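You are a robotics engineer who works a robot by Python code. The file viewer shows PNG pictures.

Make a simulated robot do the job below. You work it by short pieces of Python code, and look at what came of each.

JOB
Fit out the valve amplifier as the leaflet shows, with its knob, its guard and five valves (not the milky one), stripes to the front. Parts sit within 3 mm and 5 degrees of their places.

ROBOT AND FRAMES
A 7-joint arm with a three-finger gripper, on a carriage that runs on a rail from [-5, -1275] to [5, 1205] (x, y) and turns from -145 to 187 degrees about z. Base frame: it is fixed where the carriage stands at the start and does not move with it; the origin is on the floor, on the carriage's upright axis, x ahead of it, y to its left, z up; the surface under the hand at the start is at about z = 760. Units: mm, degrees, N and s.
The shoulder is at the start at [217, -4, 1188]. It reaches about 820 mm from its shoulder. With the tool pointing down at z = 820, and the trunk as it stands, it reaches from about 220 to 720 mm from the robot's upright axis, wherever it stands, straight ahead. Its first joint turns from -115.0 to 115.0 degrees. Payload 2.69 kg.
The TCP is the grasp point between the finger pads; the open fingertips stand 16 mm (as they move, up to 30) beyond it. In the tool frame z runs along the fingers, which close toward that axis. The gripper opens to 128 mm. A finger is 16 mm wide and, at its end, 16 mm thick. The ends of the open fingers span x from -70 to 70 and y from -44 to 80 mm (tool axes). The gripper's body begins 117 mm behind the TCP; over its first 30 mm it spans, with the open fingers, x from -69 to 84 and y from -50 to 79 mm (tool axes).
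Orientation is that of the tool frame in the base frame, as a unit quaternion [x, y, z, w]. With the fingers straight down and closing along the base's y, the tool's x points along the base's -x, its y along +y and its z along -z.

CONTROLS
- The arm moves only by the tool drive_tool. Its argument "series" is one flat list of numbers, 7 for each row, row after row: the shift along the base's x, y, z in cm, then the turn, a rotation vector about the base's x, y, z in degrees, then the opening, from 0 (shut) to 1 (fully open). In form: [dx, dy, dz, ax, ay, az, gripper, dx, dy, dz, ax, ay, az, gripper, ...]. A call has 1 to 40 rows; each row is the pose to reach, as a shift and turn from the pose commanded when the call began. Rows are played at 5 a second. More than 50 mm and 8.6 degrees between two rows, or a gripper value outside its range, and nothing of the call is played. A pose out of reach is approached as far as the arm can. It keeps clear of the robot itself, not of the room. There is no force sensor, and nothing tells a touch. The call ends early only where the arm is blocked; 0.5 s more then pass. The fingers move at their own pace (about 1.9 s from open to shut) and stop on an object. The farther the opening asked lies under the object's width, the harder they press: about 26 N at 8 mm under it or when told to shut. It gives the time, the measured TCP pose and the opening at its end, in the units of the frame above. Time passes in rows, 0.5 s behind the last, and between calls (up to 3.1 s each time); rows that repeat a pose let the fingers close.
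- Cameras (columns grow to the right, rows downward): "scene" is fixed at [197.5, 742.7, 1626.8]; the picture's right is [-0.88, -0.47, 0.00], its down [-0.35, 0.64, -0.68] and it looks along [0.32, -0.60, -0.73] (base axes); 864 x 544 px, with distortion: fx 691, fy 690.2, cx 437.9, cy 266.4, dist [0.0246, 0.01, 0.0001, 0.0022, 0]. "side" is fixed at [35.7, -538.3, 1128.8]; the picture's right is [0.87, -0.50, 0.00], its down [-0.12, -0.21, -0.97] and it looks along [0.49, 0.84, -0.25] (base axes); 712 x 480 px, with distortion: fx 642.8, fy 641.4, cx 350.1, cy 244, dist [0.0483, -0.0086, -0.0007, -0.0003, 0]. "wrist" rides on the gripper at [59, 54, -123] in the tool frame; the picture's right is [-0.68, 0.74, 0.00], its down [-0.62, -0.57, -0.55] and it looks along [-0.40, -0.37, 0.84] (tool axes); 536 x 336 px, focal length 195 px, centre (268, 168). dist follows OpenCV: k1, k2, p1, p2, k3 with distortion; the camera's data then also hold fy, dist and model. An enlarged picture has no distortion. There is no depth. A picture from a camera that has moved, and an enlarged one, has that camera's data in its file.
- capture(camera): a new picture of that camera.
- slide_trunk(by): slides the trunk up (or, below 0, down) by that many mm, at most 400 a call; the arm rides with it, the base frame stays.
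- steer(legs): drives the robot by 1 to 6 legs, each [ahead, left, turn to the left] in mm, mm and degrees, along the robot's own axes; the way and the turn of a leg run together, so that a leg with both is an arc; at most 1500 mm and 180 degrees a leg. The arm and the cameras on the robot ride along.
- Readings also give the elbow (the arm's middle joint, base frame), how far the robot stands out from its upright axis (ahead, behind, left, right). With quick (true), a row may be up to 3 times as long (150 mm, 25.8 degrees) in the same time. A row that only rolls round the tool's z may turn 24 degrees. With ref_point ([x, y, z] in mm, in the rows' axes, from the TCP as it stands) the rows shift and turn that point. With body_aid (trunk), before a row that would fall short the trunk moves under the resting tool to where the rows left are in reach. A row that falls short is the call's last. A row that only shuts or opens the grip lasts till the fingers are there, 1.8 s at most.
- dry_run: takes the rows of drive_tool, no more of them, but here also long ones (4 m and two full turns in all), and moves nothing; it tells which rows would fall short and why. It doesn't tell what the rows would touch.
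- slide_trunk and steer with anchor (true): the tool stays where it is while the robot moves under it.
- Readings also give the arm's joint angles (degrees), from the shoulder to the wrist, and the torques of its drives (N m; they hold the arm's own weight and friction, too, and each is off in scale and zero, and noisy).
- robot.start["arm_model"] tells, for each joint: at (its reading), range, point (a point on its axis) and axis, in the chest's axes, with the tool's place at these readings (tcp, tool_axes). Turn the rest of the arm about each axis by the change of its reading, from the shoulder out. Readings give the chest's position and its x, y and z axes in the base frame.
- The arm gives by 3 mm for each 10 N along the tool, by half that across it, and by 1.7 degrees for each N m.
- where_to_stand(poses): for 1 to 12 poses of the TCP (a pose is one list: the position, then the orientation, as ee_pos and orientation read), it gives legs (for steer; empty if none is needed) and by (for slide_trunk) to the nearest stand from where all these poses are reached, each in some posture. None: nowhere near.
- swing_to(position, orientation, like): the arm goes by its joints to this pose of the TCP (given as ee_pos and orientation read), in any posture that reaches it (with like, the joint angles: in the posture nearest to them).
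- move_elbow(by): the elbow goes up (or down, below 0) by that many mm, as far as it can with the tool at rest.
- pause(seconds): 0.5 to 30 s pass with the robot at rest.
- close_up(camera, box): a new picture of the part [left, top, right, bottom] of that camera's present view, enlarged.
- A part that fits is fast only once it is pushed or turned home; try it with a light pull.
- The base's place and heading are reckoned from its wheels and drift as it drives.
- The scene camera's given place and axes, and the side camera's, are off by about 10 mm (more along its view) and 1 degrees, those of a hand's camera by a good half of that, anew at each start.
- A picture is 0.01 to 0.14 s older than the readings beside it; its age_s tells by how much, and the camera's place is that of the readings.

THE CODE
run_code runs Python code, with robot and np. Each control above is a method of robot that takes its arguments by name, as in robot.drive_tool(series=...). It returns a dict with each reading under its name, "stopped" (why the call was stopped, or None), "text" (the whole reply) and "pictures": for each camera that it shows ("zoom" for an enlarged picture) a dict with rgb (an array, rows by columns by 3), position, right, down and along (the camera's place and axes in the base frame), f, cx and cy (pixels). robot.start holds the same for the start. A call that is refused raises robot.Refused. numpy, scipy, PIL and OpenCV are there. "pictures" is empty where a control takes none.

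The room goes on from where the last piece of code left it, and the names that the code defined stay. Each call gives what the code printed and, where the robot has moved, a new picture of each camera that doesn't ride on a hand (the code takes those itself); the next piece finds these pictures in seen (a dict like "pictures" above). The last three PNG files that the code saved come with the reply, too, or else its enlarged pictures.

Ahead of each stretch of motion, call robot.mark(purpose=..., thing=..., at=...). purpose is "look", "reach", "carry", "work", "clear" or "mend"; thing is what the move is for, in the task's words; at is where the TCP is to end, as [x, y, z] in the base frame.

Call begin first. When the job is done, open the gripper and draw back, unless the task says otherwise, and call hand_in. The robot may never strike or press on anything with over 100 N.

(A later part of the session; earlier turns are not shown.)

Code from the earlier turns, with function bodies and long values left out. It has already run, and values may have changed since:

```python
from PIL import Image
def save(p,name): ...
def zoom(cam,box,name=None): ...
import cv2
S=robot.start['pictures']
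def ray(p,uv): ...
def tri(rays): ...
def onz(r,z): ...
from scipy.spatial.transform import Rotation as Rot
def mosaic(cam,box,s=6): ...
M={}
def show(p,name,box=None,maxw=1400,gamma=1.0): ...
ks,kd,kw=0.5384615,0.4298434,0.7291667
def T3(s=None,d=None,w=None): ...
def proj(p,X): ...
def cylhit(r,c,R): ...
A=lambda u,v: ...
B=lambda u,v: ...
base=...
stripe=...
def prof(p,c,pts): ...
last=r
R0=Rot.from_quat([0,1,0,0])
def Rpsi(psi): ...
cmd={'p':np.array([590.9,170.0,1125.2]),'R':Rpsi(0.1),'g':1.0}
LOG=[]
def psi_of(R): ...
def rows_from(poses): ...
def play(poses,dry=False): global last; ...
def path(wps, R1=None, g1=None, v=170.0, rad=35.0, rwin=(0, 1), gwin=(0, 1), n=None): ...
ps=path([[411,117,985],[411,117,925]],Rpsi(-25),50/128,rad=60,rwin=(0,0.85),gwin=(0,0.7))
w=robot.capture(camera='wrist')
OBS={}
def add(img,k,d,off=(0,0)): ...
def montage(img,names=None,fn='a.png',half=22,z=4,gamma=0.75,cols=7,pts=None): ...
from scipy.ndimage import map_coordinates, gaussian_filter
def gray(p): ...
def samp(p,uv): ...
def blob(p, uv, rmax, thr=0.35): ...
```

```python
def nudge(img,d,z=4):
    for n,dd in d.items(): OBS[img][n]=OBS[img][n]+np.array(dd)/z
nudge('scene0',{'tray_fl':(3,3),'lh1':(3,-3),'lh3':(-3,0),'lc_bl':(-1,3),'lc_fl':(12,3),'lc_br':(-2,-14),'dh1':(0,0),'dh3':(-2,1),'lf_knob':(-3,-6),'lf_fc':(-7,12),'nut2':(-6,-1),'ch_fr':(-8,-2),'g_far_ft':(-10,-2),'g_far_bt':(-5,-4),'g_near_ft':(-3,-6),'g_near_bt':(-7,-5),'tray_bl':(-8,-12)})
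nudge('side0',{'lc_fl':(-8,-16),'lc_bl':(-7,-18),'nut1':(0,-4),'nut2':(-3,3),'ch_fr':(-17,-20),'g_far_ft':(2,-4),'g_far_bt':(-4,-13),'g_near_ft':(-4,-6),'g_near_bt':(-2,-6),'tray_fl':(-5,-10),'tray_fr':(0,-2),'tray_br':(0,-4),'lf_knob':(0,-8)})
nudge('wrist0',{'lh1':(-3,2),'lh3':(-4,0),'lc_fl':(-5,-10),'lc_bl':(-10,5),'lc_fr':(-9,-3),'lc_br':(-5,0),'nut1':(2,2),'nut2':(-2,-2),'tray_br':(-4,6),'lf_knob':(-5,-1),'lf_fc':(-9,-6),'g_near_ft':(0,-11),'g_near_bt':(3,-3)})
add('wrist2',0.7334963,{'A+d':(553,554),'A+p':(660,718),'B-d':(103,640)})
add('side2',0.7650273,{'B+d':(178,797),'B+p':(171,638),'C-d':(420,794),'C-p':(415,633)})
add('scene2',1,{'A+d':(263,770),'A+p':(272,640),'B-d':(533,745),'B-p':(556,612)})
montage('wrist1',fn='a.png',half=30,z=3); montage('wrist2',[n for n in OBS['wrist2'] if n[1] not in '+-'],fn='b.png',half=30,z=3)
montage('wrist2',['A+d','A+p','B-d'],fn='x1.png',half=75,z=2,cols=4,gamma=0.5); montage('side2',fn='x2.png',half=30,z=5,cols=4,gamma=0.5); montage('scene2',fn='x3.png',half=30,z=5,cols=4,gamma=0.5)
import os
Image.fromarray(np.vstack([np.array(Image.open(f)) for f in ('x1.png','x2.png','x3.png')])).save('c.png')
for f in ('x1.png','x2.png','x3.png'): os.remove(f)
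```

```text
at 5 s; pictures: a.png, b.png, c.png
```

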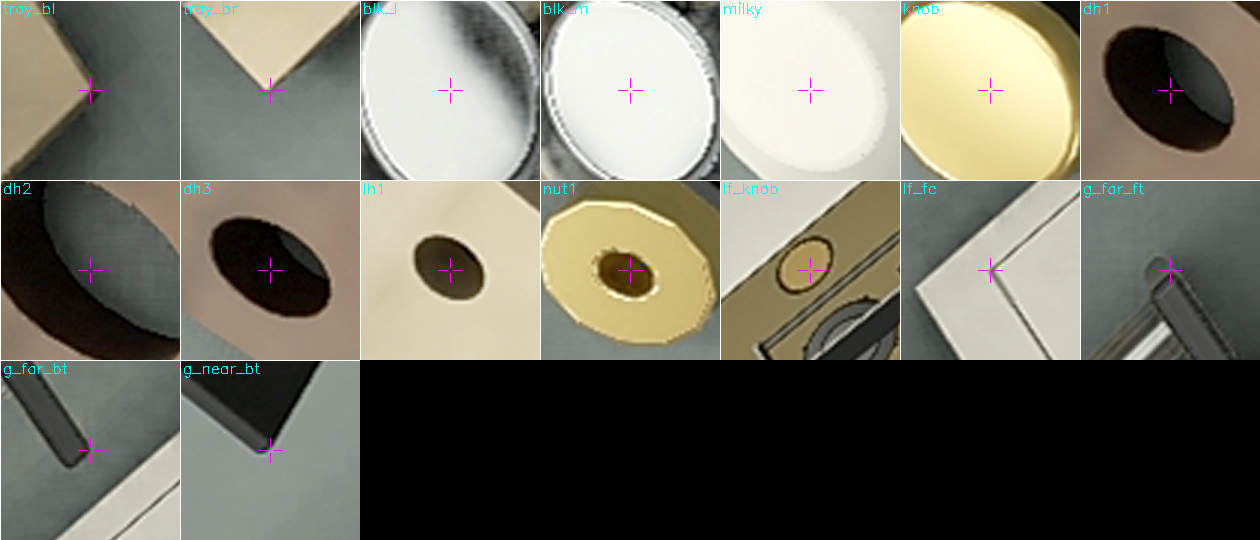

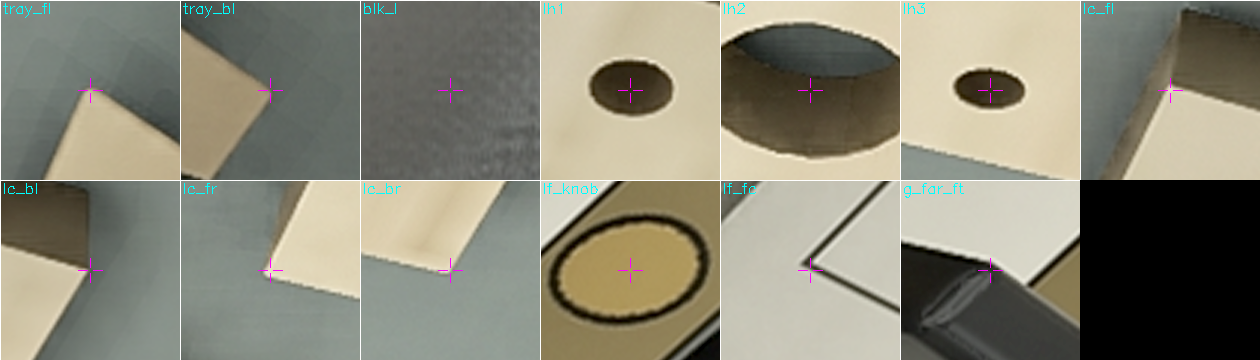

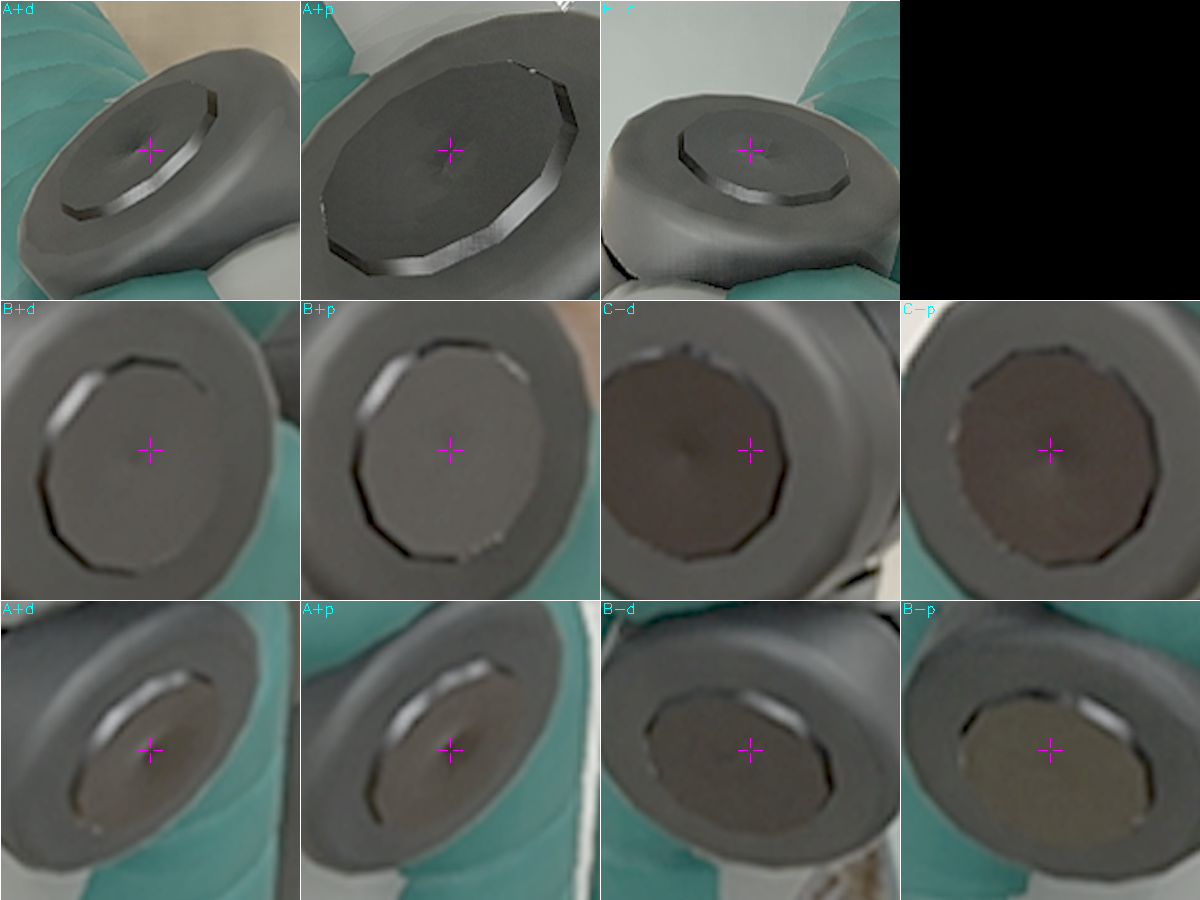

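```python
nudge('wrist1',{'tray_bl':(2,-1),'tray_br':(-2,3),'blk_l':(-3,0),'blk_m':(0,2),'milky':(0,0),'knob':(-8,2),'dh1':(-1,-1),'dh3':(0,-3),'lh1':(-1,-2),'nut1':(-4,2),'lf_knob':(-6,-4),'g_far_ft':(-5,3),'g_far_bt':(-10,10),'g_near_bt':(-4,2)},3)
nudge('wrist2',{'tray_fl':(-2,-4),'tray_bl':(4,2),'lh1':(1,-3),'lh3':(0,-2),'lc_fl':(-1,-3),'lc_bl':(0,-1),'lc_fr':(-8,5),'lc_br':(0,5),'lf_fc':(-4,-7),'g_far_ft':(-30,25)},3)
nudge('wrist2',{'A+d':(-16,-5),'A+p':(-8,10),'B-d':(15,0)},2)
nudge('side2',{'B+d':(-11,17),'B+p':(2,2),'C-d':(-66,5),'C-p':(3,8)},5)
nudge('scene2',{'A+d':(0,7),'A+p':(0,4),'B-d':(-12,14),'B-p':(4,23)},5)
PAR={};PRI={}
class Trk(dict):
    def __getitem__(s,k): s.used.add(k); return dict.__getitem__(s,k)
def rv(v): return cv2.Rodrigues(np.radians(np.asarray(v,float)))[0]
def par(n,v,sig=None):
    PAR[n]=np.atleast_1d(np.array(v,float))
    if sig is not None: PRI[n]=(PAR[n].copy(),np.broadcast_to(np.array(sig,float),PAR[n].shape).copy())
def axes(p):
    U,_,V=np.linalg.svd(np.array([p['right'],p['down'],p['along']],float)); return U@V
HE_p=np.array(S['wrist']['position'])-np.array(robot.start['ee_pos']); HE_R=axes(S['wrist'])
NOM={c:(np.array(S[c]['position'],float),axes(S[c])) for c in ('scene','side')}
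par('c_scene',np.zeros(6),[10,10,15,1,1,1]); par('c_side',np.zeros(6),[10,10,15,1,1,1]); par('he',np.zeros(6),[6,6,6,.7,.7,.7])
HAND={}
def reg_hand(i,read,c=None,sig=(0.5,0.08)):
    p=np.array(read['ee_pos']); RH=Rot.from_quat(read['orientation'])*R0.inv()
    HAND[i]=(p,RH.as_matrix()); par('h%s'%i,np.zeros(6),[sig[0]]*3+[sig[1]]*3)
def hand(i,P):
    p,R=HAND[i]; d=P['h%s'%i]; return p+d[:3],rv(d[3:])@R
def cam(img,P):
    c=M[img]['cam']
    if c=='wrist':
        p,R=hand(M[img]['h'],P); d=P['he']; return p+R@(HE_p+d[:3]),HE_R@rv(d[3:]).T@R.T
    o,R=NOM[c]; d=P['c_'+c]; return o+R.T@d[:3],R@rv(d[3:]).T
def pj(img,C,X):
    p=M[img]; Y=(np.atleast_2d(X)-C[0])@C[1].T; return Y[:,:2]/Y[:,2:]*p['f']+[p['cx'],p['cy']]
def rayc(img,uv,P=None):
    o,R=cam(img,P or PAR); p=M[img]; d=R.T@np.array([(uv[0]-p['cx'])/p['f'],(uv[1]-p['cy'])/p['f'],1]); return o,d/np.linalg.norm(d)
reg_hand(0,robot.start,sig=(3,0.2)); reg_hand(1,M['wrist1']['read']); reg_hand(2,M['wrist2']['read'])
for n,i in (('wrist0',0),('wrist1',1),('wrist2',2),('side2',2),('scene2',2),('sideF0',0),('sceneF0',0),('sideF1',1),('sceneF1',1)): M[n]['h']=i
AZ={'A':90,'B':210,'C':330}
def er(a): a=np.radians(a); return np.array([np.cos(a),np.sin(a),0])
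EZ=np.array([0,0,1.])
def cap(n,i,P,key):
    r,w,z=P['cap%s_%s'%(n[2],key)]; p,R=hand(i,P); a=AZ[n[0]]
    return p+R@(r*er(a)+(1 if n[1]=='+' else -1)*w*er(a+90)+z*EZ)
par('capd_50',[39,11,10]); par('capp_50',[39,11,50])
TERMS={}
def ptterm(img,n,sig=1.2):
    uv=OBS[img][n]
    if len(n)==3 and n[1] in '+-': TERMS[img,n]=lambda P:((pj(img,cam(img,P),cap(n,M[img]['h'],P,M[img].get('gk',50)))[0]-uv)/sig)
    else: TERMS[img,n]=lambda P:((pj(img,cam(img,P),P[n])[0]-uv)/sig)
names={}
for img in OBS:
    for n in OBS[img]: names.setdefault(n,[]).append(img)
for n,im in names.items():
    if not(len(n)==3 and n[1] in '+-'):
        if len(im)<2: continue
        par(n,tri([rayc(i,OBS[i][n]) for i in im])[0])
    for i in im: ptterm(i,n,3 if n[:2]=='g_' or n in('milky','knob','blk_l','blk_m','ch_fr') else 1.2)
def solve(terms=None,free=None,it=6,verbose=True):
    terms=TERMS if terms is None else terms
    P=Trk(PAR); dep={}
    for k,f in terms.items(): P.used=set(); f(P); dep[k]=set(P.used)
    fr=sorted(set().union(*dep.values())); fr=[n for n in fr if free is None or (free(n) if callable(free) else n in free)]
    off={};N=0
    for n in fr: off[n]=N; N+=len(PAR[n])
    ks_=[k for k in terms if dep[k]&set(fr)]
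    for _ in range(it):
        H=np.eye(N)*1e-6; g=np.zeros(N)
        for k in ks_:
            f=terms[k]; r=f(PAR); idx=[]; J=[]
            for n in dep[k]:
                if n not in off: continue
                for j in range(len(PAR[n])):
                    PAR[n][j]+=1e-4; J.append((f(PAR)-r)/1e-4); PAR[n][j]-=1e-4; idx.append(off[n]+j)
            J=np.array(J); w=1/(1+(r/getattr(f,'c',2.5))**2) if _>0 or hasattr(f,'c') else np.ones_like(r)
            H[np.ix_(idx,idx)]+=(J*w)@J.T; g[idx]+=(J*w)@r
        for n in fr:
            if n in PRI:
                m,s=PRI[n]; ii=np.arange(off[n],off[n]+len(m)); H[ii,ii]+=1/s**2; g[ii]+=(PAR[n]-m)/s**2
        dx=-np.linalg.solve(H,g)
        for n in fr: PAR[n]+=dx[off[n]:off[n]+len(PAR[n])]
        if np.abs(dx).max()<2e-3: break
    sd_=np.sqrt(np.diag(np.linalg.inv(H)))
    return {n:sd_[off[n]:off[n]+len(PAR[n])] for n in fr}
SD=solve(it=12)
np.set_printoptions(suppress=True,linewidth=200)
for n in SD: print(n,PAR[n].round(2),'+-',SD[n].round(2))
for k,f in TERMS.items():
    r=f(PAR)
    if np.abs(r).max()>1.5: print(k,r.round(1))
```

```text
blk_l [473.75 172.89 887.34] +- [0.62 0.71 4.87]
blk_m [468.37 106.42 887.38] +- [0.66 0.87 4.86]
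c_scene [ 5.16  0.83  8.68 -0.28  0.2  -0.05] +- [2.9  4.05 4.24 0.17 0.13 0.16]
c_side [-4.    0.9  -7.64  0.19 -0.29  0.19] +- [2.34 5.19 2.91 0.2  0.14 0.17]
capd_50 [40.16  9.28 17.81] +- [0.22 0.4  4.79]
capp_50 [41.22  9.22 60.  ] +- [0.26 0.48 4.78]
ch_fr [345.23 280.23 821.62] +- [0.93 1.06 4.95]
dh1 [ 368.98 -125.31  777.64] +- [1.05 1.24 4.92]
dh2 [ 369.   -193.55  777.96] +- [1.21 1.5  4.99]
dh3 [ 368.84 -262.28  777.56] +- [1.37 1.75 5.04]
g_far_bt [608.02 212.88 911.81] +- [0.85 0.98 4.94]
g_far_ft [536.22 216.11 911.58] +- [0.71 0.75 4.88]
g_near_bt [595.76 -61.26 911.09] +- [0.88 1.23 4.89]
g_near_ft [523.87 -58.06 910.89] +- [0.83 1.12 4.87]
h0 [ 0.7  -0.5   1.35 -0.03 -0.02  0.06] +- [1.08 1.07 0.89 0.12 0.14 0.07]
h1 [-0.02 -0.31  0.06 -0.03  0.01  0.02] +- [0.47 0.44 0.47 0.07 0.07 0.06]
h2 [ 0.02  0.33 -0.09  0.01  0.01 -0.  ] +- [0.47 0.44 0.47 0.07 0.07 0.06]
he [ 2.64 -6.1   1.22 -0.71  0.3   0.02] +- [0.45 0.43 4.77 0.17 0.11 0.15]
knob [473.59 -33.68 786.15] +- [0.94 1.28 4.94]
lc_bl [ 492.7  -108.06  778.16] +- [0.93 1.34 4.93]
lc_br [ 492.45 -278.91  777.96] +- [1.32 1.99 5.09]
lc_fl [ 436.64 -108.27  777.77] +- [0.95 1.27 4.92]
lc_fr [ 436.42 -279.4   777.71] +- [1.34 1.89 5.07]
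lf_fc [648.01 187.01 778.18] +- [0.88 1.25 5.01]
lf_knob [665.8  210.42 808.51] +- [0.9  1.21 4.99]
lh1 [ 464.71 -125.34  777.95] +- [0.97 1.34 4.93]
lh2 [ 464.67 -193.28  777.88] +- [1.13 1.62 5.01]
lh3 [ 464.45 -262.39  777.51] +- [1.29 1.87 5.06]
milky [464.17  39.69 885.3 ] +- [0.8  1.52 5.13]
nut1 [ 570.4  -128.21  781.68] +- [1.04 1.52 4.96]
nut2 [ 570.26 -188.66  781.31] +- [1.12 1.63 4.98]
tray_bl [506.3  204.2  782.44] +- [0.7  0.97 4.96]
tray_br [490.34   4.03 782.33] +- [0.76 1.13 4.91]
tray_fl [380.4  214.39 782.65] +- [0.72 0.82 4.91]
tray_fr [364.3   14.   781.96] +- [0.84 0.98 4.88]
('wrist1', 'nut1') [ 60.6 -60.2]
at 5 s; pictures: none, as the robot has not moved
```

```python
OBS['wrist1']['nut2']=OBS['wrist1'].pop('nut1'); del TERMS['wrist1','nut1']; ptterm('wrist1','nut2')
# fingertips of the open hand fix the height
def tipz(img,uv,finger,r=72):
    p,R=hand(M[img]['h'],PAR); c=p+R@(r*er(AZ[finger])); o,d=rayc(img,uv); t=((c[:2]-o[:2])@d[:2])/(d[:2]@d[:2]); X=o+t*d
    return (R.T@(X-p)).round(1)
print('open tips',tipz('sideF1',(597,553),'C'),tipz('sideF1',(149,558),'B'),tipz('sideF1',(88,548),'A'))
k2=0.7650273
print('tips at 50',tipz('side2',(180/k2,937/k2),'B',33),tipz('side2',(398/k2,931/k2),'C',33),tipz('side2',(272/k2,879/k2),'A',33))
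CUR={}
def meas(img,fn,w=5,minc=0.012,pol=None):
    C=cam(img,PAR); X,T=fn(PAR,C[0]); uv=pj(img,C,X); t=pj(img,C,X+0.05*T)-uv; t/=np.linalg.norm(t,axis=1)[:,None]; n=np.stack([-t[:,1],t[:,0]],-1)
    s=np.arange(-w-1,w+1.01,0.25); I=0
    for a in (-1.5,0,1.5): I=I+samp(M[img],uv[:,None]+a*t[:,None]+n[:,None]*s[None,:,None])/3
    dI=np.gradient(I,axis=1)*4; g=np.linalg.norm(dI,axis=-1)
    if pol is not None: g=np.maximum(dI@np.array(pol,float)/np.linalg.norm(pol),0)
    j=(g[:,4:-4]*np.exp(-0.5*(s[4:-4]/(1.3*w))**2)).argmax(1)+4; i=np.arange(len(j))
    a,b,c=g[i,j-1],g[i,j],g[i,j+1]; sub=np.clip(0.5*(a-c)/np.minimum(a-2*b+c,-1e-9),-1,1)
    h,wd=M[img]['rgb'].shape[:2]
    ok=(b>minc)&(j>4)&(j<len(s)-5)&(uv[:,0]>8)&(uv[:,1]>8)&(uv[:,0]<wd-8)&(uv[:,1]<h-8)
    return uv+n*(s[j]+0.25*sub)[:,None],n,ok
def edge(img,name,fn,w=5,sig=1.5,terms=None,**kw):
    terms=TERMS if terms is None else terms
    q,n,ok=meas(img,fn,w,**kw); CUR[img,name]=(fn,q,ok,sig,kw)
    if ok.sum()<2: terms.pop((img,name),None); return
    def f(P):
        C=cam(img,P); return (np.sum((pj(img,C,fn(P,C[0])[0])-q)*n,1)/sig)[ok]
    f.c=1.2/sig*max(1,w/3); terms[img,name]=f
def redo(w,sel=lambda k:True,terms=None):
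    for k,(fn,q,ok,sig,kw) in list(CUR.items()):
        if sel(k): edge(k[0],k[1],fn,w,sig,terms,**kw)
def overlay(img,fn='a.png',box=None,z=1.0,gamma=0.7,sel=lambda k:True,extra=None):
    im=M[img]['rgb']; h,w=im.shape[:2]; box=[0,0,w,h] if box is None else [int(max(0,b)) for b in box]
    im=(255*(im[box[1]:box[3],box[0]:box[2]]/255.)**gamma).astype(np.uint8); im=np.ascontiguousarray(cv2.resize(im,None,fx=z,fy=z,interpolation=cv2.INTER_CUBIC if z>=1 else cv2.INTER_AREA))
    C=cam(img,PAR); tr=lambda uv:((uv-box[:2]+0.5)*z-0.5)
    for k,(f,q,ok,sig,kw) in CUR.items():
        if k[0]!=img or not sel(k): continue
        for u,o in zip(tr(pj(img,C,f(PAR,C[0])[0])),ok): cv2.circle(im,tuple(int(x*16) for x in u),16,(0,255,0) if o else (0,100,255),-1,cv2.LINE_AA,4)
        for u in tr(q[ok]): cv2.circle(im,tuple(int(x*16) for x in u),10,(255,0,255),-1,cv2.LINE_AA,4)
    if extra is not None:
        for u in tr(pj(img,C,extra)): cv2.circle(im,tuple(int(x*16) for x in u),16,(0,255,255),-1,cv2.LINE_AA,4)
    if fn: Image.fromarray(im).save(fn)
    return im
def box_of(img,X,m=20):
    uv=pj(img,cam(img,PAR),np.array(X)); return [*(uv.min(0)-m),*(uv.max(0)+m)]
def around(c,r,z0,z1): return [[c[0]+a*r,c[1]+b*r,z] for a in(-1,1) for b in(-1,1) for z in(z0,z1)]
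```

```text
open tips [ 63.  -36.6  -6.8] [-62.3 -36.   -7.3] [-0.3 72.2 -6.6]
tips at 50 [-28.8 -16.5 -22.6] [ 28.9 -16.6 -22.3] [ -0.4  33.  -21.5]
at 5 s; pictures: none, as the robot has not moved
```

```python
PRI['he'][0][2]=-7.1; PRI['he'][1][2]=0.05; SD=solve(it=10)
print({n:PAR[n].round(1) for n in ('he','c_scene','c_side','tray_fl','tray_br','blk_l','capd_50','ch_fr','knob')})
# frames: a body gives (origin, R)
def vbody(n): return lambda P:(np.r_[P['v_'+n][:2],P['z_tray'][0]],rv([0,0,P['v_'+n][2]]))
def val(x,P): return x(P) if callable(x) else x
def sil(body,r,z0,z1,side,N=12,c=None,r1=None):
    def f(P,o):
        p,R=body(P); cc=np.zeros(3) if c is None else val(c,P); ol=R.T@(o-p)-cc; rr=val(r,P); rb=rr if r1 is None else val(r1,P); za,zb=val(z0,P),val(z1,P)
        k=(rb-rr)/(zb-za); a=np.arctan2(ol[1],ol[0])+side*np.arccos(np.clip((rr+k*(ol[2]-za))/np.hypot(*ol[:2]),-1,1)); e=np.array([np.cos(a),np.sin(a),0])
        A_,B_=cc+rr*e+za*EZ,cc+rb*e+zb*EZ; X=A_+np.linspace(0,1,N)[:,None]*(B_-A_)
        return X@R.T+p,np.tile(R@(B_-A_)/np.linalg.norm(B_-A_),(N,1))
    return f
def arc(body,r,z,a0,a1,N=20,c=None,rel=True):
    st={}
    def f(P,o):
        p,R=body(P); cc=np.zeros(3) if c is None else val(c,P); ol=R.T@(o-p)-cc
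        a=(np.arctan2(ol[1],ol[0]) if rel else 0)+np.radians(np.linspace(a0,a1,N)); e=np.stack([np.cos(a),np.sin(a),0*a],-1)
        return (cc+val(r,P)*e+val(z,P)*EZ)@R.T+p,np.stack([-e[:,1],e[:,0],0*a],-1)@R.T
    return f
def seg(body,a,b,t0=0.08,t1=0.92,N=14):
    def f(P,o):
        p,R=body(P); A_,B_=np.array(val(a,P),float),np.array(val(b,P),float); X=A_+np.linspace(t0,t1,N)[:,None]*(B_-A_)
        return X@R.T+p,np.tile(R@(B_-A_)/np.linalg.norm(B_-A_),(N,1))
    return f
WORLD=lambda P:(np.zeros(3),np.eye(3))
G=lambda n,i=0,k=1,d=0:(lambda P:P[n][i]*k+d)
par('z_tray',PAR['tray_fl'][2]); par('rb',17,1); par('hb',23,2); par('stripe',[17.5,2,3,19],[.5,.5,2,2])
for n,(s_,d_) in base.items():
    R_=[rayc(i,(np.array(e[0])+e[1])/2) for i,e in (('scene0',s_),('side0',d_)) if e is not None]
    c=tri(R_)[0] if len(R_)==2 else PAR[n].copy()
    az=[cylhit(rayc(i,u),c,17.5)[0] for i,u in zip(('scene0','side0'),stripe[n]) if u is not None]
    print(n,c.round(1),np.round(az,1)); par('v_'+n,[c[0],c[1],{'red_l':az[-1],'blk_l':az[0]}.get(n,np.mean(az))])
def stripe_edge(body,sg): return seg(body,lambda P:[P['stripe'][0],sg*P['stripe'][1],P['stripe'][2]],lambda P:[P['stripe'][0],sg*P['stripe'][1],P['stripe'][3]],0.15,0.85,8)
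def stripe_end(body,i): return seg(body,lambda P:[P['stripe'][0],-P['stripe'][1],P['stripe'][i]],lambda P:[P['stripe'][0],P['stripe'][1],P['stripe'][i]],0.3,0.7,3)
def vedges(img,n,sides=(-1,1),bot=(-60,60),st=True,w=6,body=None,terms=None):
    b=body or vbody(n)
    for s_ in sides: edge(img,n+'_s%d'%s_,sil(b,G('rb'),3,20,s_),w,terms=terms)
    if bot: edge(img,n+'_b',arc(b,G('rb',d=-0.3),G('zb'),*bot),w,sig=2.5,terms=terms)
    if st:
        for s_ in(-1,1): edge(img,n+'_t%d'%s_,stripe_edge(b,s_),w,terms=terms)
        for i in(2,3): edge(img,n+'_e%d'%i,stripe_end(b,i),w,terms=terms)
par('zb',0.3,0.3)
# side -1 / +1 : clockwise / anticlockwise from the direction to the camera = picture left / right
vedges('scene0','cream'); vedges('scene0','red_l',sides=(-1,),st=False); vedges('scene0','red_r',sides=(1,),bot=(-30,50),st=False); vedges('scene0','blk_l'); vedges('scene0','blk_m',sides=(1,),st=False)
vedges('side0','cream',sides=(),bot=(-60,40),st=False); vedges('side0','red_l',sides=(-1,),bot=(-60,25)); vedges('side0','red_r',sides=(1,)); vedges('side0','blk_m',sides=(1,),bot=(-20,60)); vedges('side0','milky')
vedges('wrist2','cream'); vedges('wrist2','blk_l',sides=(),bot=(-40,40))
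overlay('scene0','a.png',[1180,900,2060,1620],1.5); overlay('side0','b.png',[780,560,1800,1250],1.4); overlay('wrist2','c.png',[280,200,1200,950],1.5)
```

```text
{'he': array([ 2.7, -6. , -7.1, -0.7,  0.3, -0. ]), 'c_scene': array([ 4.5,  6.4, 14.7, -0.3,  0.2, -0.1]), 'c_side': array([-4.2,  8.4, -5.6,  0.2, -0.3,  0.2]), 'tray_fl': array([380.4, 214.3, 774.4]), 'tray_br': array([490.2,   3.9, 774. ]), 'blk_l': array([473.7, 172.8, 879. ]), 'capd_50': array([40.2,  9.3,  9.5]), 'ch_fr': array([345.2, 280.2, 813.3]), 'knob': array([473.4, -33.8, 777.9])}
cream [401.2 113.4 783.6] [133.5]
red_l [407.2 178.3 784.7] [199.  204.1]
red_r [396.   45.6 785.2] [169.8 180.6]
blk_l [473.7 172.8 879. ] [156.2 165.2]
blk_m [468.  105.9 786.2] [226.5]
milky [464.1  39.6 877.1] [199.7 180.2]
at 5 s; pictures: a.png, b.png, c.png
```

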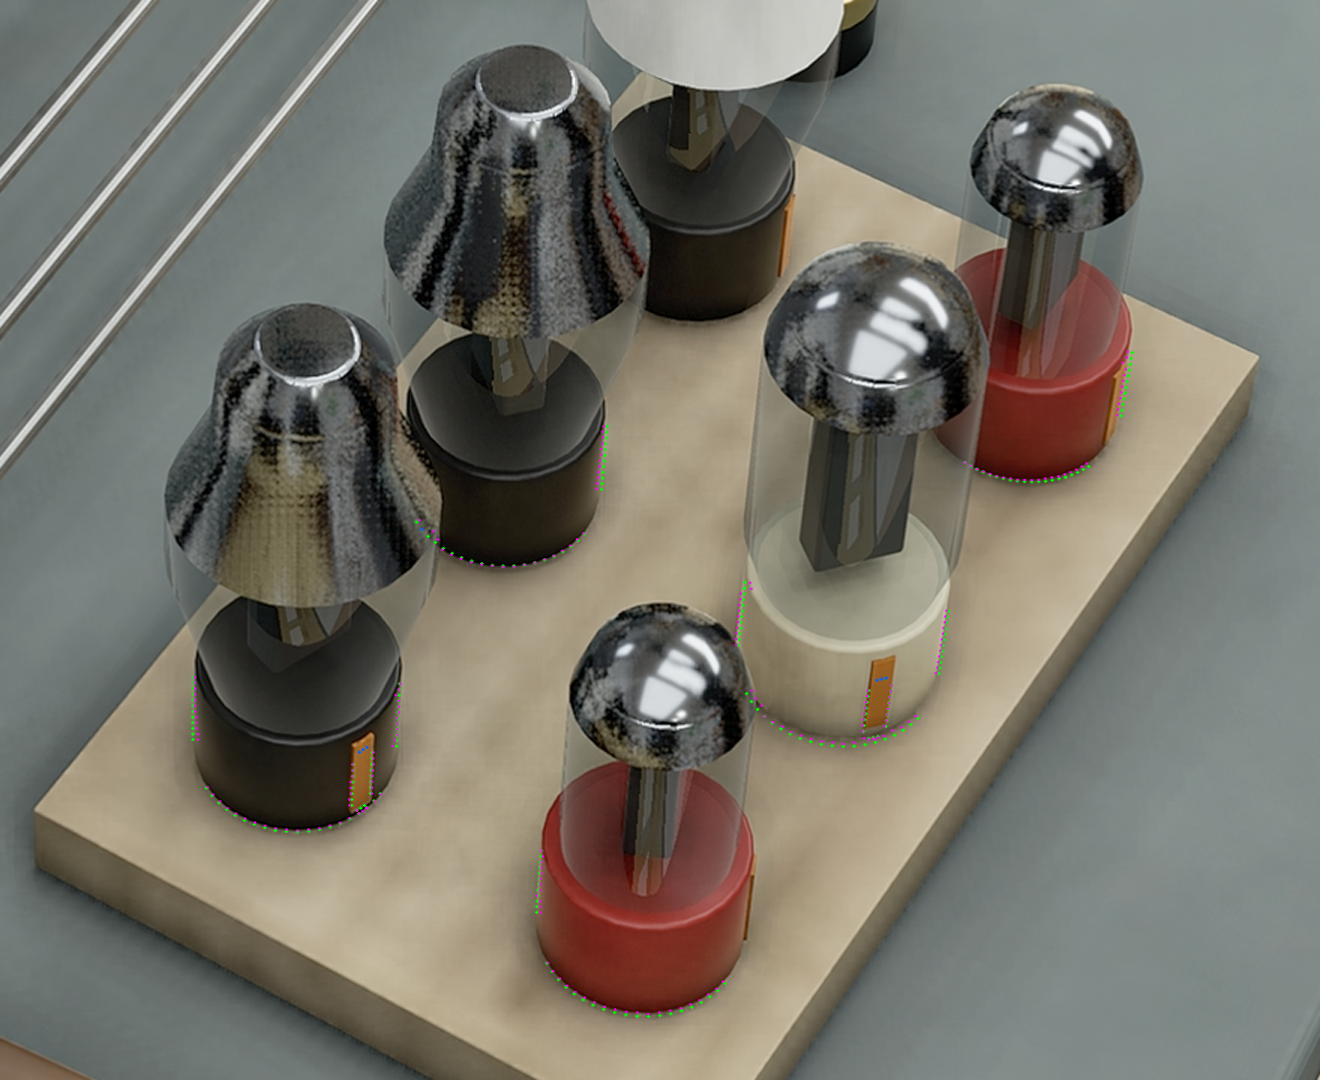

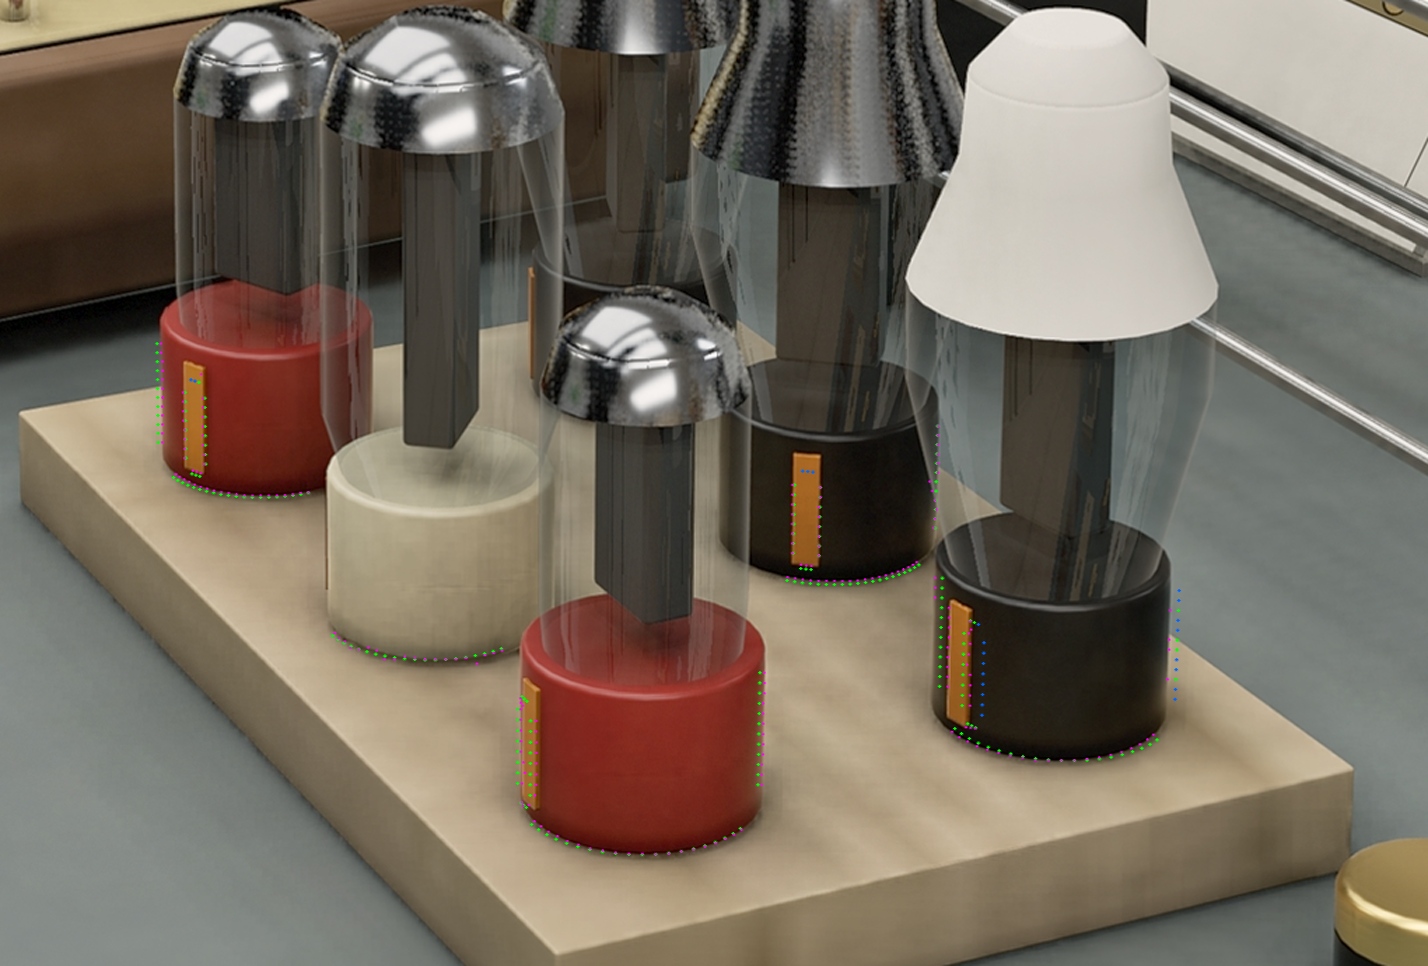

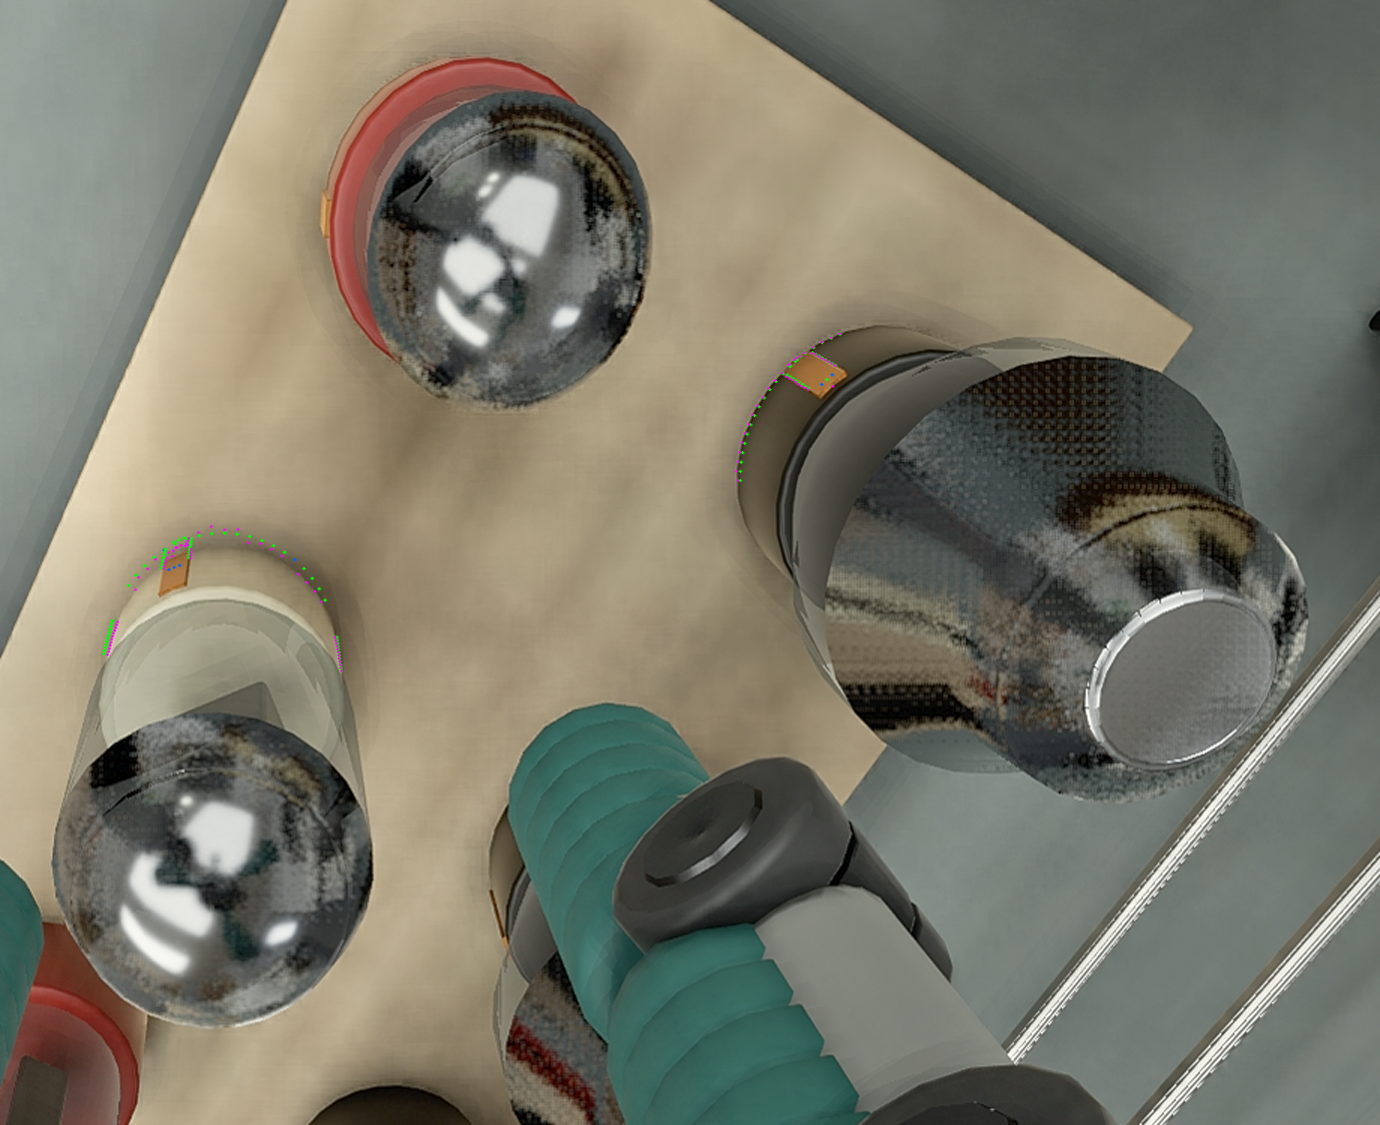

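```python
par('stripe',[17.5,2,3,22.5],[.5,.5,2,2]); PAR['v_milky'][:]=[463.0,39.8,185]; PAR['v_cream'][:]=[401.3,112.2,133]; PAR['v_red_r'][:]=[396.3,45.6,175]; PAR['v_red_l'][0]+=0.5
PAR['zb'][0]=0.8
for k in [('wrist2','cream_b'),('side0','cream_b')]: CUR.pop(k); TERMS.pop(k,None)
# tray top edges
par('tray',[435.3,109.0,-4.6,63.2,100.5])
tb=lambda P:(np.r_[P['tray'][:2],P['z_tray'][0]],rv([0,0,P['tray'][2]]))
TC={'fl':(-1,1),'fr':(-1,-1),'bl':(1,1),'br':(1,-1)}
tc=lambda n:(lambda P:[TC[n][0]*P['tray'][3],TC[n][1]*P['tray'][4],0])
for img,L in {'scene0':[('fl','fr',.05,.95),('fl','bl',.05,.95),('fr','br',.03,.2),('bl','br',.03,.2)],'side0':[('fl','fr',.05,.95),('fr','br',.05,.95),('br','bl',.02,.2),('fl','bl',.03,.15)],
  'wrist2':[('fl','fr',.03,.5),('fl','bl',.05,.95),('fr','br',.35,.6)],'wrist1':[('bl','br',.05,.95),('bl','fl',.03,.5),('fr','br',.25,.45)],'wrist0':[('br','bl',.02,.12),('br','fr',.02,.18)]}.items():
    for a,b,t0,t1 in L: edge(img,'tray_'+a+b,seg(tb,tc(a),tc(b),t0,t1,max(5,int(24*(t1-t0)))),5,sig=2)
redo(5); SD=solve(it=6)
# chrome cap rims
par('cap_cream',[18,79]); par('cap_red',[14.5,62.5]); par('cap_blk',[22,66.3])
kind=lambda n:{'c':'cream','r':'red','b':'blk','m':'blk'}[n[0]]
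def rim(img,n,a0=-65,a1=65,w=8,body=None,terms=None): edge(img,n+'_rim',arc(body or vbody(n),G('cap_'+kind(n),0),G('cap_'+kind(n),1),a0,a1),w,sig=2,terms=terms)
for n in ('cream','red_l','red_r','blk_l'): rim('scene0',n)
rim('scene0','blk_m',-55,55); rim('scene0','milky',-40,50)
rim('side0','cream'); rim('side0','red_l',-65,20); rim('side0','red_r'); rim('side0','blk_m',-65,40); rim('side0','milky'); rim('side0','blk_l',-30,30)
rim('wrist2','cream',-60,60); rim('wrist2','red_l',-60,60); rim('wrist2','blk_l',-60,60); rim('wrist1','cream',-50,50); rim('wrist1','red_r',-50,50)
SD=solve(it=6); redo(4); SD=solve(it=6); redo(2.5); SD=solve(it=6)
for n in SD:
    if n[:2] in('v_','c_') or n[:3]=='cap' or n in('he','rb','zb','stripe','z_tray','tray','h2','h1'): print(n,PAR[n].round(2),'+-',SD[n].round(2))
overlay('scene0','a.png',[1180,900,2060,1620],1.5); overlay('side0','b.png',[780,560,1800,1250],1.4); overlay('wrist2','c.png',[280,200,1200,950],1.5)
```

```text
c_scene [ 4.45  8.27 14.74 -0.4   0.16 -0.09] +- [1.78 1.08 2.3  0.05 0.06 0.13]
c_side [-4.44  5.01 -5.36 -0.05 -0.14  0.14] +- [1.89 1.   2.32 0.04 0.06 0.13]
cap_blk [21.99 66.67] +- [0.12 0.23]
cap_cream [17.99 80.74] +- [0.14 0.28]
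cap_red [14.5  62.67] +- [0.1  0.21]
capd_50 [40.21  9.46  9.82] +- [0.17 0.28 0.42]
capp_50 [41.37  9.57 52.09] +- [0.2  0.36 0.37]
h1 [-0.15 -0.23  0.2  -0.03  0.02  0.01] +- [0.45 0.42 0.45 0.06 0.07 0.06]
h2 [ 0.16  0.24 -0.2  -0.   -0.01 -0.  ] +- [0.44 0.42 0.45 0.06 0.06 0.06]
he [ 2.47 -5.82 -7.1  -0.82  0.22 -0.04] +- [0.33 0.26 0.05 0.08 0.07 0.12]
rb [16.94] +- [0.06]
stripe [17.35  2.12  3.2  21.74] +- [0.12 0.04 0.16 0.17]
tray [435.32 108.66  -4.68  63.25 100.55] +- [0.47 0.47 0.14 0.19 0.29]
v_blk_l [473.82 172.22 155.48] +- [0.46 0.45 0.36]
v_blk_m [468.58 106.08 225.27] +- [0.46 0.47 0.42]
v_cream [402.34 111.49 134.94] +- [0.49 0.46 0.38]
v_milky [463.12  39.88 185.18] +- [0.5  0.55 0.71]
v_red_l [407.75 177.58 199.84] +- [0.49 0.45 0.65]
v_red_r [396.85  45.3  174.51] +- [0.53 0.54 1.  ]
z_tray [774.16] +- [1.05]
zb [0.56] +- [0.1]
at 5 s; pictures: a.png, b.png, c.png
```

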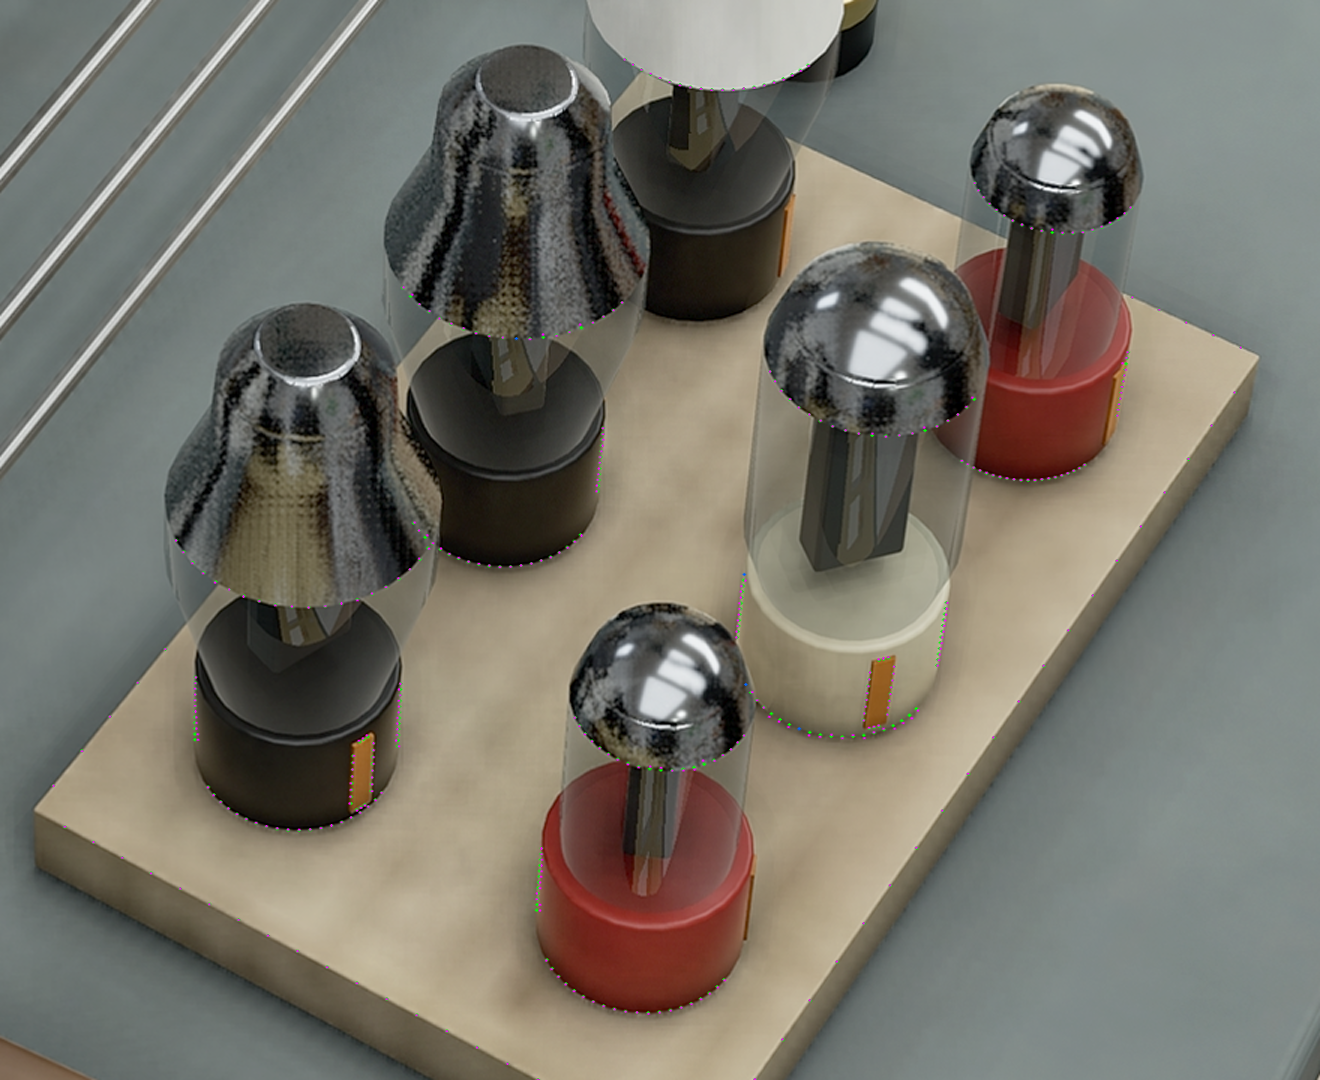

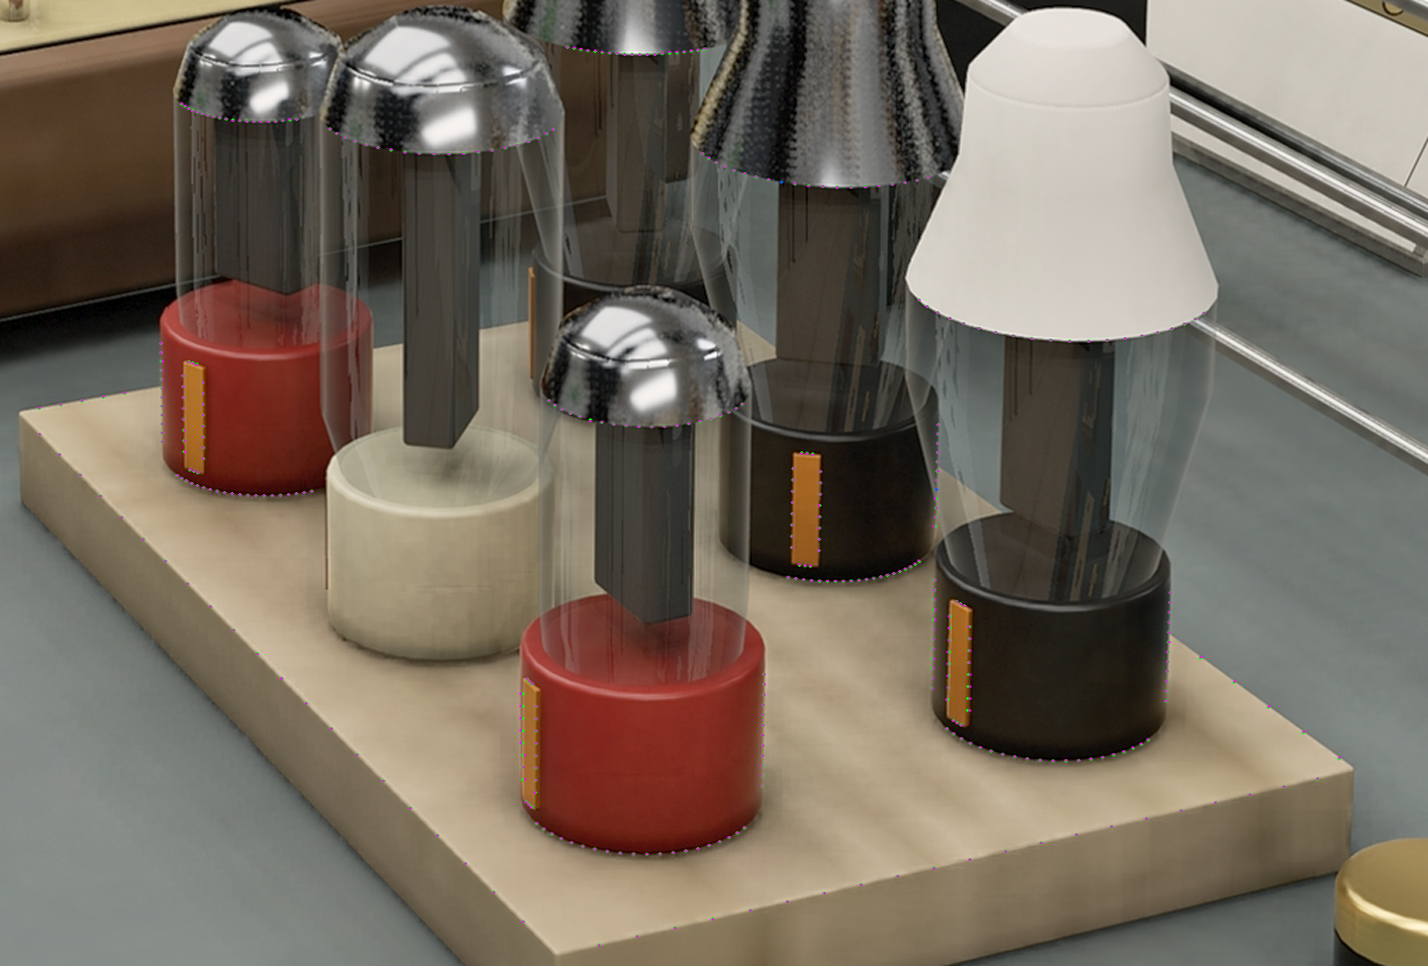

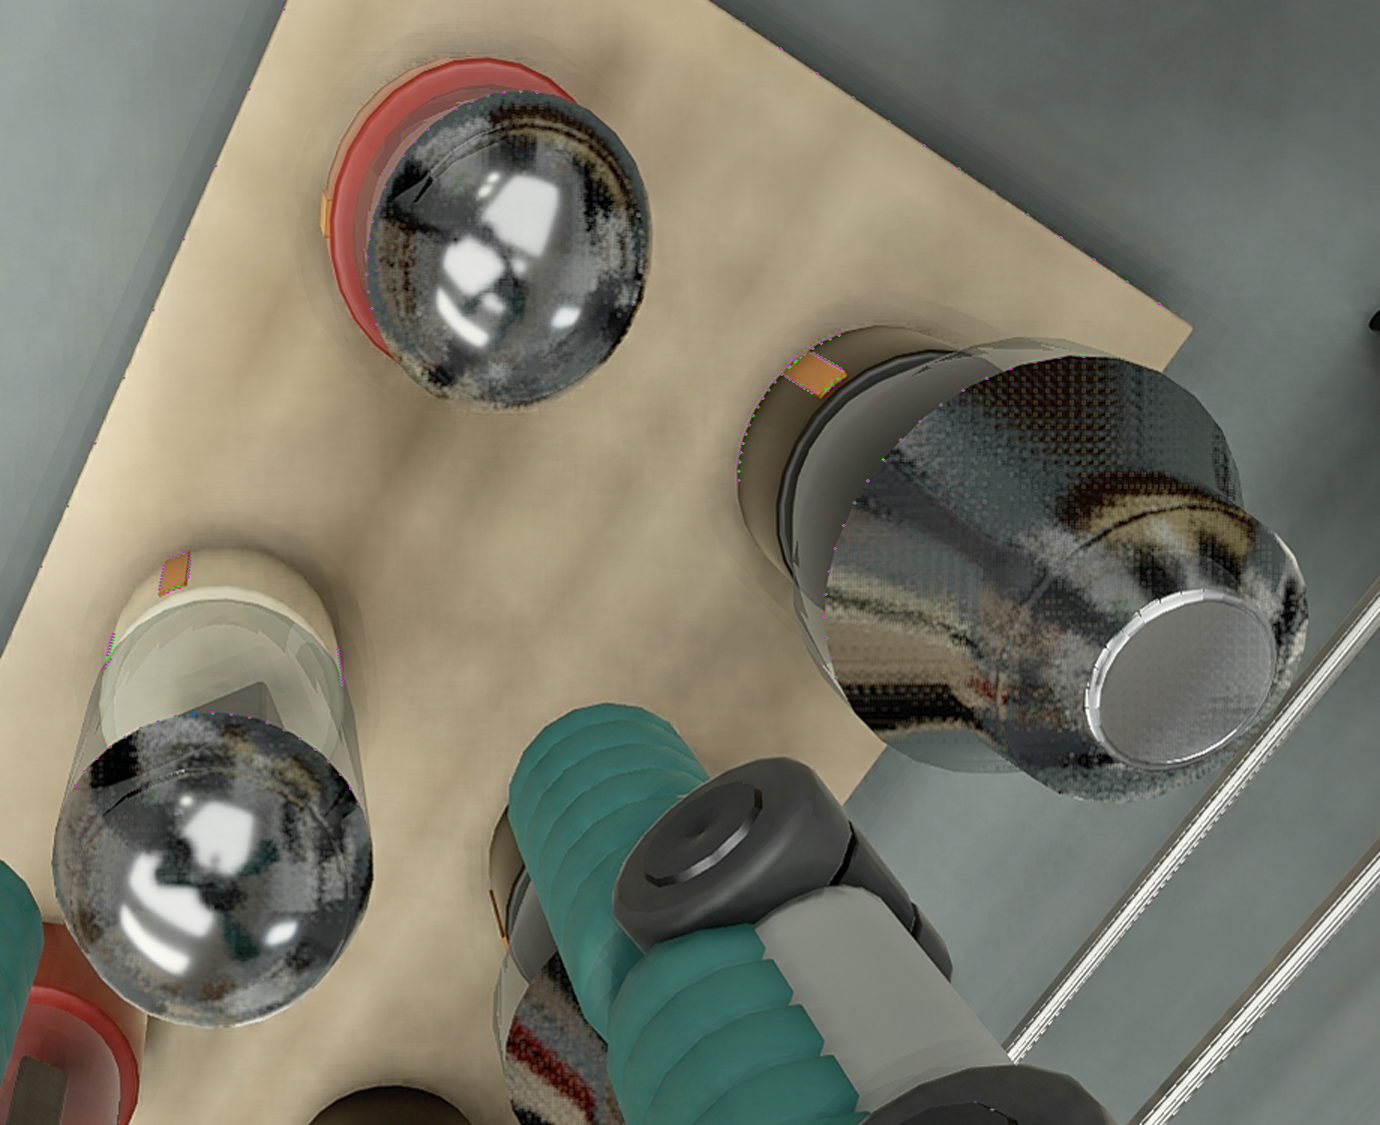

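```python
# hole centres
Cc=lambda u,v:(u+100,v+200)
sh={1:[(689,1004),(694,1027),(658,1010),(670,1036)],2:[(624,1110),(628,1134),(591,1115),(603,1143)],3:[(554,1223),(558,1249),(520,1229),(531,1260)],4:[(478,1345),(482,1373),(443,1352),(454,1385)]}
dh={1:[(627,287),(594,283),(652,273),(605,271)],2:[(549,236),(518,232),(571,224),(526,222)],3:[(475,189),(443,185),(497,178),(455,175)],4:[(407,146),(376,143),(428,135),(388,133)],5:[(344,105),(314,103),(364,96),(327,94)]}
HN=['fr','fl','br','bl']
for i in sh:
    for j in range(4):
        c,ax,e=blob(M['scene0'],(np.array(sh[i][j])+.5)/ks-.5,14); OBS['scene0']['s%d%s'%(i,HN[j])]=c
for i in dh:
    for j in range(4):
        c,ax,e=blob(M['side0'],Cc(*dh[i][j]),11); OBS['side0']['s%d%s'%(i,HN[j])]=c
for i in sh:
    for j in HN:
        n='s%d%s'%(i,j); X,e=tri([rayc(k,OBS[k][n]) for k in('scene0','side0')]); print(n,X.round(2),np.round(e,2))
montage('scene0',[n for n in OBS['scene0'] if n[0]=='s'],'a.png',half=14,z=5,cols=8); montage('side0',[n for n in OBS['side0'] if n[0]=='s'],'b.png',half=14,z=5,cols=8)
show(M['scene0'],'c.png',[950,1650,1750,2300])
```

```text
s1fr [417.46 327.25 825.99] [0.05 0.05]
s1fl [410.88 335.33 826.  ] [0.01 0.01]
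s1br [427.3  335.29 826.  ] [0.07 0.07]
s1bl [417.33 343.84 827.15] [0.19 0.19]
s2fr [417.56 379.56 826.02] [0.03 0.03]
s2fl [411.4  387.71 826.77] [0.62 0.62]
s2br [427.33 387.59 825.95] [0. 0.]
s2bl [417.65 395.93 827.05] [0.38 0.38]
s3fr [417.63 431.82 826.  ] [0.02 0.02]
s3fl [413.13 439.48 827.42] [2.45 2.45]
s3br [427.47 439.8  825.95] [0.04 0.04]
s3bl [417.92 448.05 827.  ] [0.56 0.56]
s4fr [417.29 484.27 826.13] [0.4 0.4]
s4fl [412.47 491.84 826.72] [1.44 1.44]
s4br [427.69 492.08 826.03] [0.15 0.15]
s4bl [418.19 500.21 826.93] [0.67 0.67]
at 5 s; pictures: a.png, b.png, c.png
```

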